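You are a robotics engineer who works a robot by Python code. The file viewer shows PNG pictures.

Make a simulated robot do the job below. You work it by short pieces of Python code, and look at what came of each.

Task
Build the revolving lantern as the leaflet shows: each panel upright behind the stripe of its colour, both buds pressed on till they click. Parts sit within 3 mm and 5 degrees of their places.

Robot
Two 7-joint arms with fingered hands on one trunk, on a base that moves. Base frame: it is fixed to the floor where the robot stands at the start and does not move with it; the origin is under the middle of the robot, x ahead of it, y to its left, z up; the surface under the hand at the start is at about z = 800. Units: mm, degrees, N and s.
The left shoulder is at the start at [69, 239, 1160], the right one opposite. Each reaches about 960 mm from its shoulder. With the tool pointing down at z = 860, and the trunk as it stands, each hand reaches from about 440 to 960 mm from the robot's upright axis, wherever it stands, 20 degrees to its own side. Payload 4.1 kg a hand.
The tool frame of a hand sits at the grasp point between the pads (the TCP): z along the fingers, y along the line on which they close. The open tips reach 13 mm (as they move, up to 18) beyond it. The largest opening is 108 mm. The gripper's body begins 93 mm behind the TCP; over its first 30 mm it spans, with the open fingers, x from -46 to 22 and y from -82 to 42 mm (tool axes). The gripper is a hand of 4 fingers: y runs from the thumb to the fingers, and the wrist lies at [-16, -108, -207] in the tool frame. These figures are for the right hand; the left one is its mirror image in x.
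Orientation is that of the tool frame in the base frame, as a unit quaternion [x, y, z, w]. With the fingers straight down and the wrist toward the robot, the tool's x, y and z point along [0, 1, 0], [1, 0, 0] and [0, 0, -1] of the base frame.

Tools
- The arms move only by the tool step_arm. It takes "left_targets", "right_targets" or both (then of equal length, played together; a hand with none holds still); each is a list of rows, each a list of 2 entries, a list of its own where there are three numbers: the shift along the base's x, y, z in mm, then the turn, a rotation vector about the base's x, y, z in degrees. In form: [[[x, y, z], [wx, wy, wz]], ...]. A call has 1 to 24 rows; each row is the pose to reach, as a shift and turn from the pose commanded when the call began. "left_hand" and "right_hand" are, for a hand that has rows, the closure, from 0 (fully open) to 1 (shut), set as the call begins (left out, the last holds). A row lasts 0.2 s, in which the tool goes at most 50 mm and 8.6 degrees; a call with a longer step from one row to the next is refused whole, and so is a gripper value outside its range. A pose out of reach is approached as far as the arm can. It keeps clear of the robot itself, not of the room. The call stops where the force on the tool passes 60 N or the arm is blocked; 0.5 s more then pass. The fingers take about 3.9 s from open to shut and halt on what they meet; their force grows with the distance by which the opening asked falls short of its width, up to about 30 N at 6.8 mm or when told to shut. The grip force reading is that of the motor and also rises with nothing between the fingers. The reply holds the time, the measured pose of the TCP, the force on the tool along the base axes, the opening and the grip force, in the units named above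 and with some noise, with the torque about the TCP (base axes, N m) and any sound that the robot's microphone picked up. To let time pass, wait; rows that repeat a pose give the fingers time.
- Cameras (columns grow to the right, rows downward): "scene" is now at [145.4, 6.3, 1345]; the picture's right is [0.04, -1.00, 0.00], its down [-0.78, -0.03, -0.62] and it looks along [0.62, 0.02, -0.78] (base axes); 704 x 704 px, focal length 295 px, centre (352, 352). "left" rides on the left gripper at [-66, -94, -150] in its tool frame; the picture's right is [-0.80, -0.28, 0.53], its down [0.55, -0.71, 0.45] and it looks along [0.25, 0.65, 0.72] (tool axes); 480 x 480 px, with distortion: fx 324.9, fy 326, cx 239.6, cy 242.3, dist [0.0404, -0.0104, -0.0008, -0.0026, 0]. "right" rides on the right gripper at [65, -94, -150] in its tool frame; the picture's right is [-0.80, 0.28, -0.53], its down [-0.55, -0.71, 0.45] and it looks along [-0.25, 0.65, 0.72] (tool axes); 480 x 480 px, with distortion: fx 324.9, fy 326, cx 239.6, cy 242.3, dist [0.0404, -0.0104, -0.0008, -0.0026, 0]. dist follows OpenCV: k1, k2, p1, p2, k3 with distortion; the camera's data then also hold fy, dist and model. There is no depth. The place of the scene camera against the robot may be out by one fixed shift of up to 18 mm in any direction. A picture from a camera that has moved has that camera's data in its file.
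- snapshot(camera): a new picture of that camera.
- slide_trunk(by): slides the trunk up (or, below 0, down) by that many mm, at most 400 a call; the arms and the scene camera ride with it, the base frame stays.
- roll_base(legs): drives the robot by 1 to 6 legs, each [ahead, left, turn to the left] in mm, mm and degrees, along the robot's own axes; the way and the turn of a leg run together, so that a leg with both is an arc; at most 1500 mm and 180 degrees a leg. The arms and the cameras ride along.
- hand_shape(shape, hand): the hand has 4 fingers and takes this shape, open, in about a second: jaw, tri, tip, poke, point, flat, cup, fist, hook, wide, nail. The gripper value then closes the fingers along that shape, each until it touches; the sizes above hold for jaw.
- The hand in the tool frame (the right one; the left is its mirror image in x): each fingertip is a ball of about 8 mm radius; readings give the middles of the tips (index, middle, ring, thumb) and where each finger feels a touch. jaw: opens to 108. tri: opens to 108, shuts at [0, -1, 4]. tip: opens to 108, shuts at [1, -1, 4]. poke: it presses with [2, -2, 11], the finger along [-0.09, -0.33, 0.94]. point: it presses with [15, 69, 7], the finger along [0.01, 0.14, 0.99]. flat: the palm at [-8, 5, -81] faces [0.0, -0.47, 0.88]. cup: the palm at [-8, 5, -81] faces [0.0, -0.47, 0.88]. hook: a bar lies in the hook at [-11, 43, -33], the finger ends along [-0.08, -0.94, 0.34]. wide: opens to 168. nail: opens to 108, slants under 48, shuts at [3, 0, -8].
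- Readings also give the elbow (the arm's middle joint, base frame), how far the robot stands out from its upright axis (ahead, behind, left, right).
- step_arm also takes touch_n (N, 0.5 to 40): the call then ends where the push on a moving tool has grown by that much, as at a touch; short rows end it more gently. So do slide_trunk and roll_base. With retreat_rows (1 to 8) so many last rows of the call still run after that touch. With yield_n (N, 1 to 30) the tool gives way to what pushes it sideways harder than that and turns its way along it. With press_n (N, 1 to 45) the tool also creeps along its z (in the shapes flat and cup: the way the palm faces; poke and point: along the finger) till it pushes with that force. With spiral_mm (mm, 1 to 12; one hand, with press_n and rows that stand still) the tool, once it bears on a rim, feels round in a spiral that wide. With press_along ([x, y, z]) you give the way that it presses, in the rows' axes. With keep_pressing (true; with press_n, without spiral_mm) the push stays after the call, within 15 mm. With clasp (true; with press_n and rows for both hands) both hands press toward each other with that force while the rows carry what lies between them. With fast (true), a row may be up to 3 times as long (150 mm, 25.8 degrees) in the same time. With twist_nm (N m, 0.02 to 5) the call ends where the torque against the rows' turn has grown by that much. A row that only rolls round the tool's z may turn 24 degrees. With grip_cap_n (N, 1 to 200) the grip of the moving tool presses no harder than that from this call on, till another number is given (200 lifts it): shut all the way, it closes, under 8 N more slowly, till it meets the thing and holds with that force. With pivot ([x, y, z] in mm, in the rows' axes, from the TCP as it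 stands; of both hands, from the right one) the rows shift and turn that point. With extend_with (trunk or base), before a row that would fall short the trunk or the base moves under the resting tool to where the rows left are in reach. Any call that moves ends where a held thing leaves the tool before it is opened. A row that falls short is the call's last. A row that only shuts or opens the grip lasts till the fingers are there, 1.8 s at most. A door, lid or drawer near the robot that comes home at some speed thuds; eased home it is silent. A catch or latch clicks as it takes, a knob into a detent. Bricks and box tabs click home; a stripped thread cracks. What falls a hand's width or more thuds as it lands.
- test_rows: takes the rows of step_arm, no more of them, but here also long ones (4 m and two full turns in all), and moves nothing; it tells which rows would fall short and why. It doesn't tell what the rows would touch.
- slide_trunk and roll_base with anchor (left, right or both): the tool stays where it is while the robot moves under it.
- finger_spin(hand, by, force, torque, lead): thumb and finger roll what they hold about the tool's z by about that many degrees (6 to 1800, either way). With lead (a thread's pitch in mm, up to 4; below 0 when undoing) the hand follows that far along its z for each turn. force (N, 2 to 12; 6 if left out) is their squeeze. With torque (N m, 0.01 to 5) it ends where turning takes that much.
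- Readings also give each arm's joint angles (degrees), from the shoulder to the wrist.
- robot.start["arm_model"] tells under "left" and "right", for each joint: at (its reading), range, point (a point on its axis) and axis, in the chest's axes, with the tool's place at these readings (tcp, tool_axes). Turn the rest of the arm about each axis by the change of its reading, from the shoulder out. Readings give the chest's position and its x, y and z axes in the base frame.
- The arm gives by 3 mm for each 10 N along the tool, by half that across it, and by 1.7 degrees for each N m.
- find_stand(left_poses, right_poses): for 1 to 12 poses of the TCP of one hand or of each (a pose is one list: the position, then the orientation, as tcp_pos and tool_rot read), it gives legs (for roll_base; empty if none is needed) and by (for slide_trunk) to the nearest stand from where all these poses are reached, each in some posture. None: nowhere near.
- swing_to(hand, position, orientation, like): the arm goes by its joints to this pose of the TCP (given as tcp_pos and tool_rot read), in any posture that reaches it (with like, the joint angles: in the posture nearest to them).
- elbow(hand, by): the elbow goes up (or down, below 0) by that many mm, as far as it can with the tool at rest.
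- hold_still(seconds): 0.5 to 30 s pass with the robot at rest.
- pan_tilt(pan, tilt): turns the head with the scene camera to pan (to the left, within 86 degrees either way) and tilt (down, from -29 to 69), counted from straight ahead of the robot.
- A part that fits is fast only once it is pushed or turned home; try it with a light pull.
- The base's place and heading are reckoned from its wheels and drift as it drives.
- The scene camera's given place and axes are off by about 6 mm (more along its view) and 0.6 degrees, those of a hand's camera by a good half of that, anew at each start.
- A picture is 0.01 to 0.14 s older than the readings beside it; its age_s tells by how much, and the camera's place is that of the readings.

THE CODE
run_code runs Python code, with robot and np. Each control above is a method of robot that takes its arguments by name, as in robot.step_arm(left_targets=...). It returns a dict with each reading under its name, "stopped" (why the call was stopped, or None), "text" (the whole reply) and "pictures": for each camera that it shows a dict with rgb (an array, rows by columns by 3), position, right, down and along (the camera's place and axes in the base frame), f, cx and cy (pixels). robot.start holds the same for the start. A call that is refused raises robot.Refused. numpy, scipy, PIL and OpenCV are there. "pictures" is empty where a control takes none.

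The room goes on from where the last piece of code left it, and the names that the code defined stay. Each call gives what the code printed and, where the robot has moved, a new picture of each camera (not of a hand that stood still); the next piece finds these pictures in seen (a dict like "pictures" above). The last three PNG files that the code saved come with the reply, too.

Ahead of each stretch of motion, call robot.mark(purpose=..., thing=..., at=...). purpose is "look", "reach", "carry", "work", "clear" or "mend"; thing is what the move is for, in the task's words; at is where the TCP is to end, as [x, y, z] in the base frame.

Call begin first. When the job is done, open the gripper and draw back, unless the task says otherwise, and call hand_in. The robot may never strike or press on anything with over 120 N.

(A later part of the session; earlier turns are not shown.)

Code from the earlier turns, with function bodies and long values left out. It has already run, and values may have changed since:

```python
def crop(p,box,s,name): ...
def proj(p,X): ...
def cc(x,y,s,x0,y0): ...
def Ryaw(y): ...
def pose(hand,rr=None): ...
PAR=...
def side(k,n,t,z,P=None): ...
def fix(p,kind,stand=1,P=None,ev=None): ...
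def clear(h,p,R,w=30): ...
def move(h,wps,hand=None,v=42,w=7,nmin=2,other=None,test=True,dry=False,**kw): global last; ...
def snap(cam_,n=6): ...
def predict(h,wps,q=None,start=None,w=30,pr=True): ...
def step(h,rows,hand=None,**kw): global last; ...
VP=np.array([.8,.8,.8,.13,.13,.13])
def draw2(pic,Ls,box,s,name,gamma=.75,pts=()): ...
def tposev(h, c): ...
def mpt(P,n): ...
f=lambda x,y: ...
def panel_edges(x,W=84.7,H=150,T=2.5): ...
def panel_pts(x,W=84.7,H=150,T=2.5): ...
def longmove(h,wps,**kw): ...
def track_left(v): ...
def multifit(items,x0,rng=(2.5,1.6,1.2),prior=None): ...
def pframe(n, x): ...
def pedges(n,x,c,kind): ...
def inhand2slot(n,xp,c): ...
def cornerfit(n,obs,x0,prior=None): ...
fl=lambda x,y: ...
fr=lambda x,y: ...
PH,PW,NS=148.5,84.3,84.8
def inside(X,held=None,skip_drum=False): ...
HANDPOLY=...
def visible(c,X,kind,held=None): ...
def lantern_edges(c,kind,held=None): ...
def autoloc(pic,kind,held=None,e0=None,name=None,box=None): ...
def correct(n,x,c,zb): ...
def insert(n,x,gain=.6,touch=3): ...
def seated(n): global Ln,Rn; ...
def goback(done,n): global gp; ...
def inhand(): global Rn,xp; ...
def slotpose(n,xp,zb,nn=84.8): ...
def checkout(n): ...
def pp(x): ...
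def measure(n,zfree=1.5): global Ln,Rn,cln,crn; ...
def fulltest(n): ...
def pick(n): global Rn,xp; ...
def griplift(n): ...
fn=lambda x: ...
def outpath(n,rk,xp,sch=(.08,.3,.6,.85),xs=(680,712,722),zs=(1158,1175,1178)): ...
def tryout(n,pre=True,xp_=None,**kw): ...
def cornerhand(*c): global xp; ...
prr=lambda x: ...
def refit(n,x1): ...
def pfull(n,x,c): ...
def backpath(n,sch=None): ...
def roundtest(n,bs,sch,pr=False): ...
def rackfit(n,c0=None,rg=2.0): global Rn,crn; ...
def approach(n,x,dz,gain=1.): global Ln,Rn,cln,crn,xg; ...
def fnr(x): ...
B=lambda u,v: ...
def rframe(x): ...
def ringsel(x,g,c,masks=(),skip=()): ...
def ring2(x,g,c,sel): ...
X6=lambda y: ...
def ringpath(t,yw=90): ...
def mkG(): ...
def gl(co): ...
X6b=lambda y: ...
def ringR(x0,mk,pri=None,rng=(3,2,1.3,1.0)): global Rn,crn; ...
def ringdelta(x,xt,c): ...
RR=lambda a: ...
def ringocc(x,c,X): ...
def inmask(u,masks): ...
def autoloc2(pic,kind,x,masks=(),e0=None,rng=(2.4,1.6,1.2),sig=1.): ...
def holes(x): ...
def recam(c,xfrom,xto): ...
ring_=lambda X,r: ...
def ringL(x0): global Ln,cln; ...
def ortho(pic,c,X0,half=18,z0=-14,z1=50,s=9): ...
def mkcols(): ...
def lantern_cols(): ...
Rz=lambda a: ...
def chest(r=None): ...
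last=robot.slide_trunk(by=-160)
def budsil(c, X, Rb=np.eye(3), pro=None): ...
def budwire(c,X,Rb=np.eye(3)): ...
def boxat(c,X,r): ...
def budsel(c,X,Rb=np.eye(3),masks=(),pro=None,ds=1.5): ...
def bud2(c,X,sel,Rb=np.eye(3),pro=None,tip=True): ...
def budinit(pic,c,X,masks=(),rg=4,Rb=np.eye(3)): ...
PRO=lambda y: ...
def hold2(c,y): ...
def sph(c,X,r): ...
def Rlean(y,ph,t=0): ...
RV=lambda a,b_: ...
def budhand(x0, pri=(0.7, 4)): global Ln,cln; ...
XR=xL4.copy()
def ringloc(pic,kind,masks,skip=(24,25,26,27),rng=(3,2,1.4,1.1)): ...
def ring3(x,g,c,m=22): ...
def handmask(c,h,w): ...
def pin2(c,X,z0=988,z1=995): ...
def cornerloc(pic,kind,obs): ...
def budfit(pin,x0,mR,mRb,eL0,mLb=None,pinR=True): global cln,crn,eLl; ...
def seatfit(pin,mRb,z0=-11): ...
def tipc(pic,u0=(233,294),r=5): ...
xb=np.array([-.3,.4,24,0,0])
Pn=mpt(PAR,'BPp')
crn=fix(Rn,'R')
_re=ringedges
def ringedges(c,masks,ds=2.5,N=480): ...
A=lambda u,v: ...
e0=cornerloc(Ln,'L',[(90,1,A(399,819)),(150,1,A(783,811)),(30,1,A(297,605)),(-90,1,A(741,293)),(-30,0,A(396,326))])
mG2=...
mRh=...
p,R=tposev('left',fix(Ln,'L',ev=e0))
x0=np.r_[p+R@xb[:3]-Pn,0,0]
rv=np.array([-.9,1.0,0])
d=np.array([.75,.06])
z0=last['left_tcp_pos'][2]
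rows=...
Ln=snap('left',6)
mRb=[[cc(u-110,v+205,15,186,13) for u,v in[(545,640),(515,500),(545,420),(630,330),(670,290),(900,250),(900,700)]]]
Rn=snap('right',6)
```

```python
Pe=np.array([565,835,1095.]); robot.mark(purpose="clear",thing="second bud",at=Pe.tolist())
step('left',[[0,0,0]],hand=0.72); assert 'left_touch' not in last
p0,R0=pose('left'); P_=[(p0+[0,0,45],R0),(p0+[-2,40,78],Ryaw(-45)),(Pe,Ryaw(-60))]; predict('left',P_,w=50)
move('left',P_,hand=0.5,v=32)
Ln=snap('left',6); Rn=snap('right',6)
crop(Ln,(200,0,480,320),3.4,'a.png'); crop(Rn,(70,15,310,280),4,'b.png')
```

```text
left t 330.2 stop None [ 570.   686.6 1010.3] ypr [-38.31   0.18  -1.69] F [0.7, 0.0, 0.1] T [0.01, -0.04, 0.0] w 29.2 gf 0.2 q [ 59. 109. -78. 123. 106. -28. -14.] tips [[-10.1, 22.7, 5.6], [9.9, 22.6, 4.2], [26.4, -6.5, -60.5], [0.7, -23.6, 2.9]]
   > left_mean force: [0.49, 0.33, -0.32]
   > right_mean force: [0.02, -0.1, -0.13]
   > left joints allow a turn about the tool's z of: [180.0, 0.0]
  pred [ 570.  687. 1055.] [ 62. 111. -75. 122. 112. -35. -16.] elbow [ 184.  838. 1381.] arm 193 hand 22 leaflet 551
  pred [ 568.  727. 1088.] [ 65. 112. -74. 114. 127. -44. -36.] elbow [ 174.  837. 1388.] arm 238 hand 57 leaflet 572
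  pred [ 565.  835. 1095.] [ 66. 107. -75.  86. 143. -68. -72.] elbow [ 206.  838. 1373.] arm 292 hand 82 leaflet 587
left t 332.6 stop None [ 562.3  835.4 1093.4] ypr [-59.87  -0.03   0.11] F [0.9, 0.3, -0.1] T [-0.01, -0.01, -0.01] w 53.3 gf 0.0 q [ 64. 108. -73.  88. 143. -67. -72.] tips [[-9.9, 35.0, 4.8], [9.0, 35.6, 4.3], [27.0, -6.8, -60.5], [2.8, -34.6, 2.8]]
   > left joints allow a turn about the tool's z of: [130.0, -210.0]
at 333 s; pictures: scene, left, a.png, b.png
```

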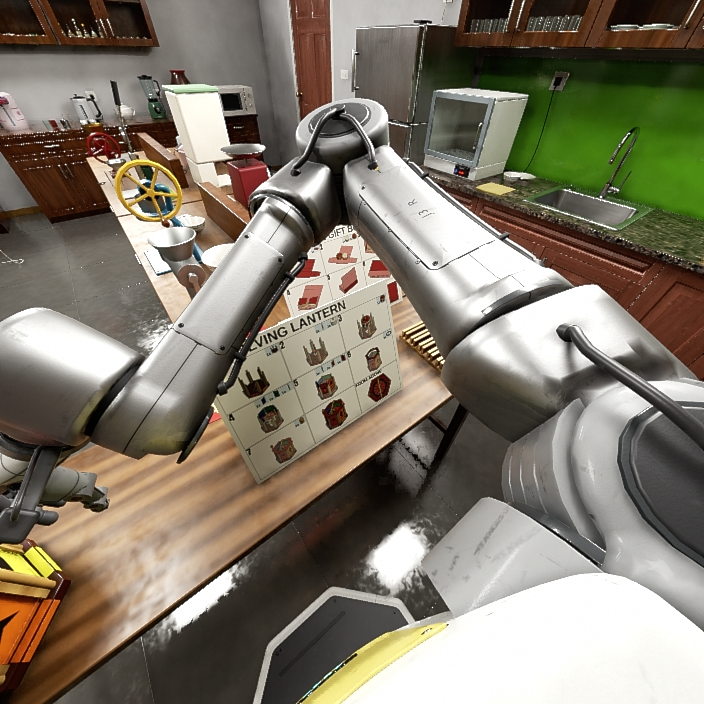

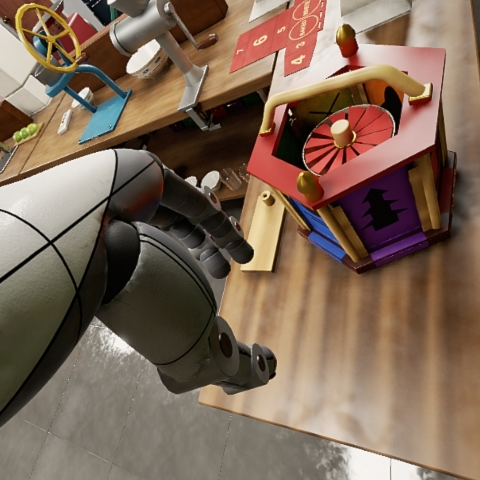

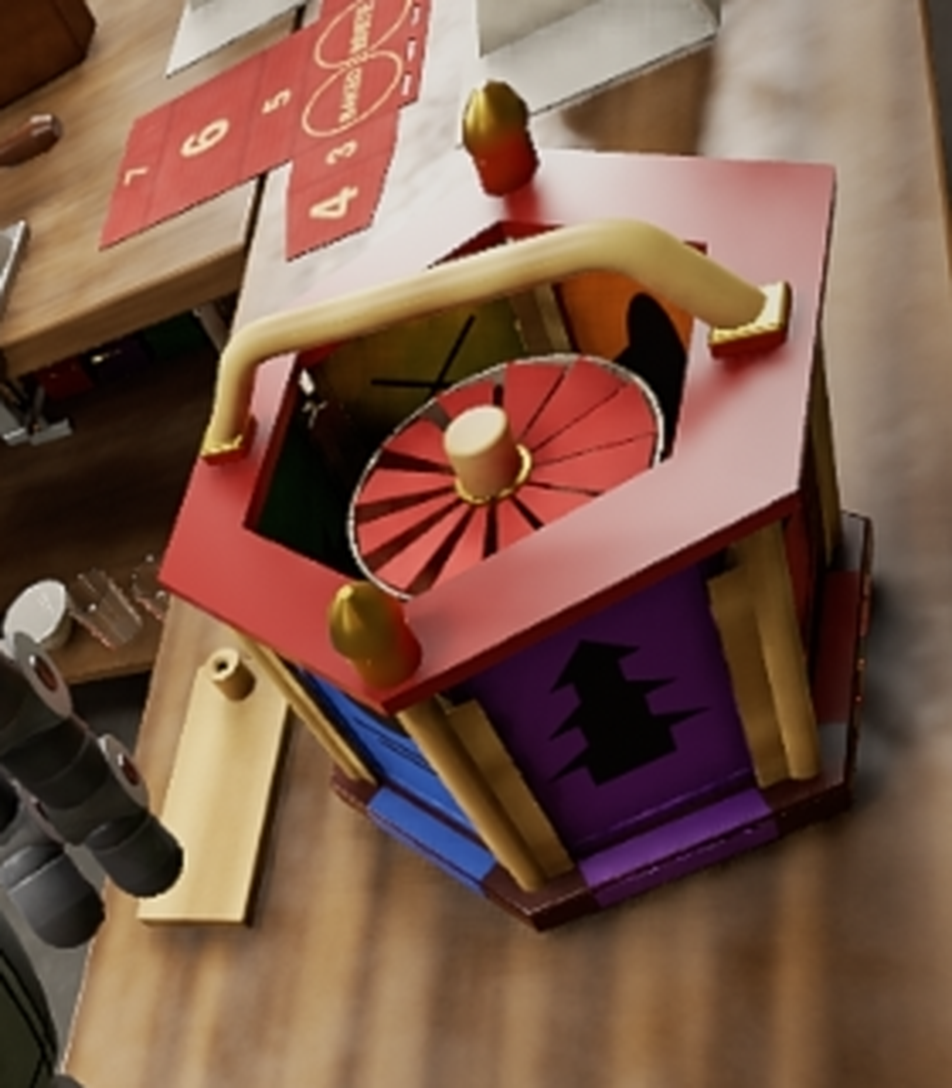

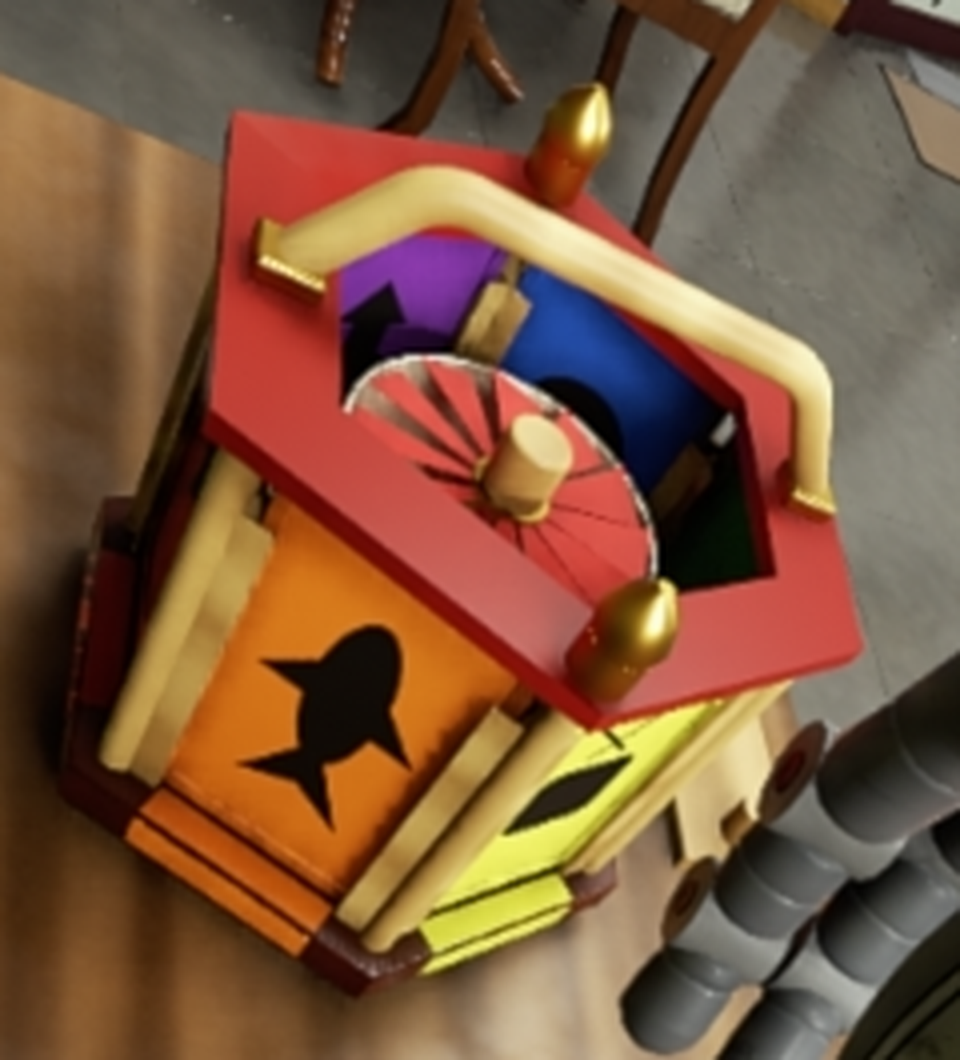

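```python
mb=lambda c:[sph(c,mpt(PAR,k)+[0,0,6],24) for k in('OYp','BPp')]
cs_={}
for pic,k in((Ln,'L'),(Rn,'R')):
    c_=fix(pic,k); E_=ringedges(c_,mb(c_),4)
    e=multifit([(pic,lambda e:[proj(fix(pic,k,ev=e),X) for X in E_])],np.zeros(6),rng=(3,2,1.4,1.1),prior=lambda e:e/VP/1.5); cs_[k]=fix(pic,k,ev=e)
OL={'L':[],'R':[]}
for pin_ in('OYp','BPp'):
    X0=np.r_[mpt(PAR,pin_)[:2],XR[2]]; S_={k:budsel(cs_[k],X0,ds=1) for k in 'LR'}
    x=multifit([(pic,(lambda x,k=k:bud2(cs_[k],X0+x[:3],S_[k],RV(*x[3:5]),tip=False))) for pic,k in((Ln,'L'),(Rn,'R'))],np.zeros(5),rng=(1.6,1.2,1)); print(pin_,'offset mm, tilt deg',x)
    for k in 'LR': OL[k]+=bud2(cs_[k],X0,S_[k])
a=np.linspace(0,2*np.pi,61); C0_=np.array([*PAR['c'][:2],0])
for k in 'LR':
    OL[k]+=[proj(cs_[k],C0_+np.c_[r*np.cos(a),r*np.sin(a),0*a+z]) for r,z in((54.5,946),(10,969))]
    OL[k]+=[proj(cs_[k],np.array([side(s,NS+2.4,t,PAR['st'][3]) for t in(-32,32)])) for s in (('P','B') if k=='L' else ('O','Y'))]
draw2(Ln,OL['L'],(230,10,470,290),3.8,'a.png'); draw2(Rn,OL['R'],(70,15,310,280),4,'b.png')
print('hand clearances',clear('left',*pose('left'),53),clear('right',*pose('right'),32))
```

```text
fit [-0.7  -1.4   0.26 -0.11 -0.1   0.06] +- [0.75 0.4  0.42 0.07 0.09 0.07] [(124, 132, 0.1)]
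fit [-0.97 -1.56  0.   -0.18  0.2  -0.01] +- [0.89 0.55 0.6  0.09 0.11 0.07] [(112, 115, 0.1)]
fit [-0.14  0.24 -0.01  0.16  0.76] +- [0.08 0.12 0.07 0.43 0.28] [(80, 85, 0.1), (72, 84, 0.15)]
OYp offset mm, tilt deg [-0.14  0.24 -0.01  0.16  0.76]
fit [-0.2  -0.19 -0.5   0.62  0.15] +- [0.08 0.13 0.1  0.41 0.29] [(80, 85, 0.2), (65, 76, 0.21)]
BPp offset mm, tilt deg [-0.2  -0.19 -0.5   0.62  0.15]
hand clearances 135.40830772667184 140.09438218549317
at 333 s; pictures: a.png, b.png
```

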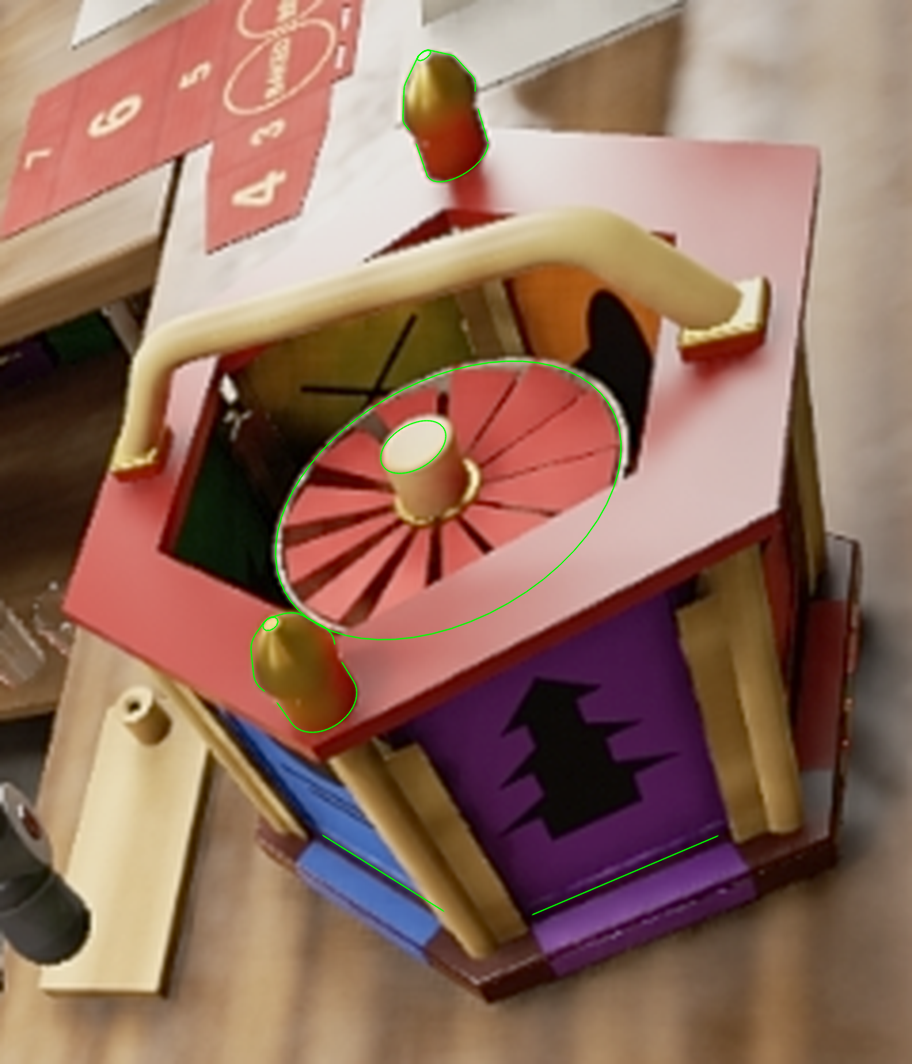

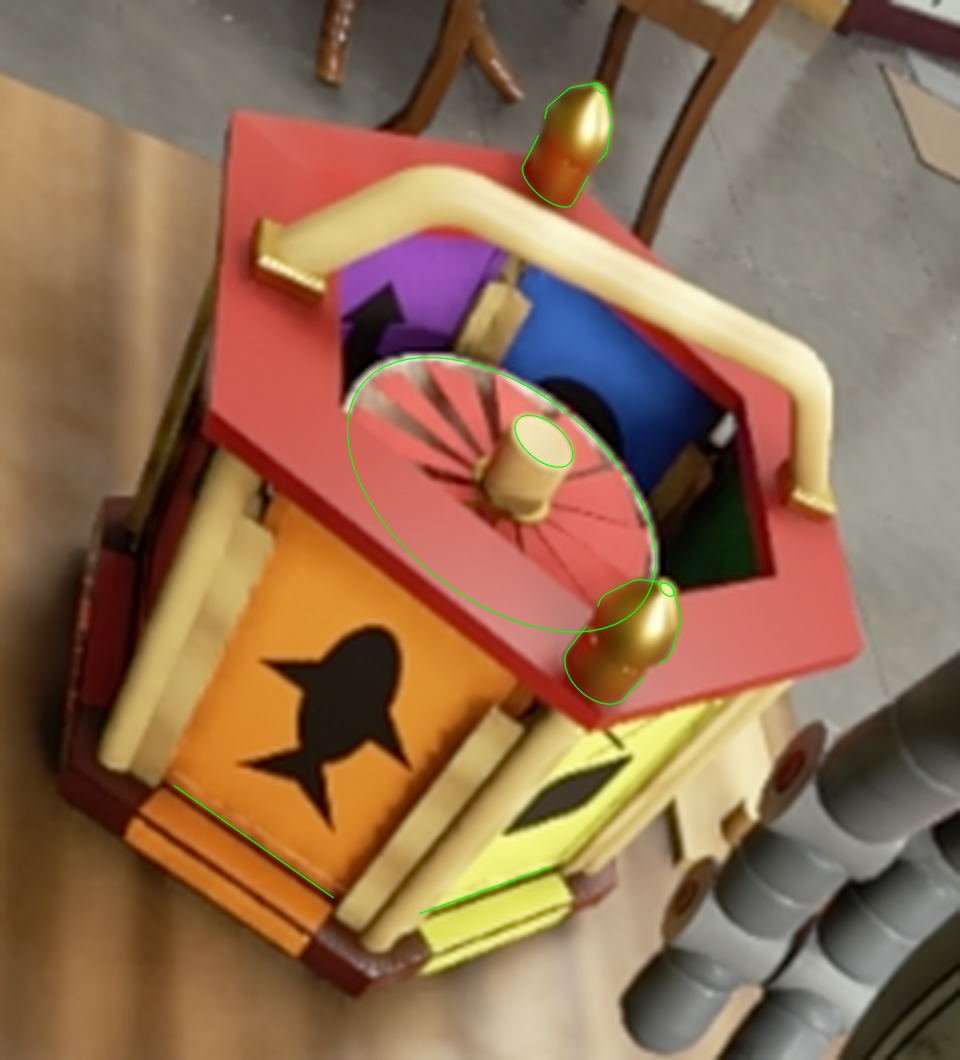

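Request:
hand_in()

```text
Handed in.
```

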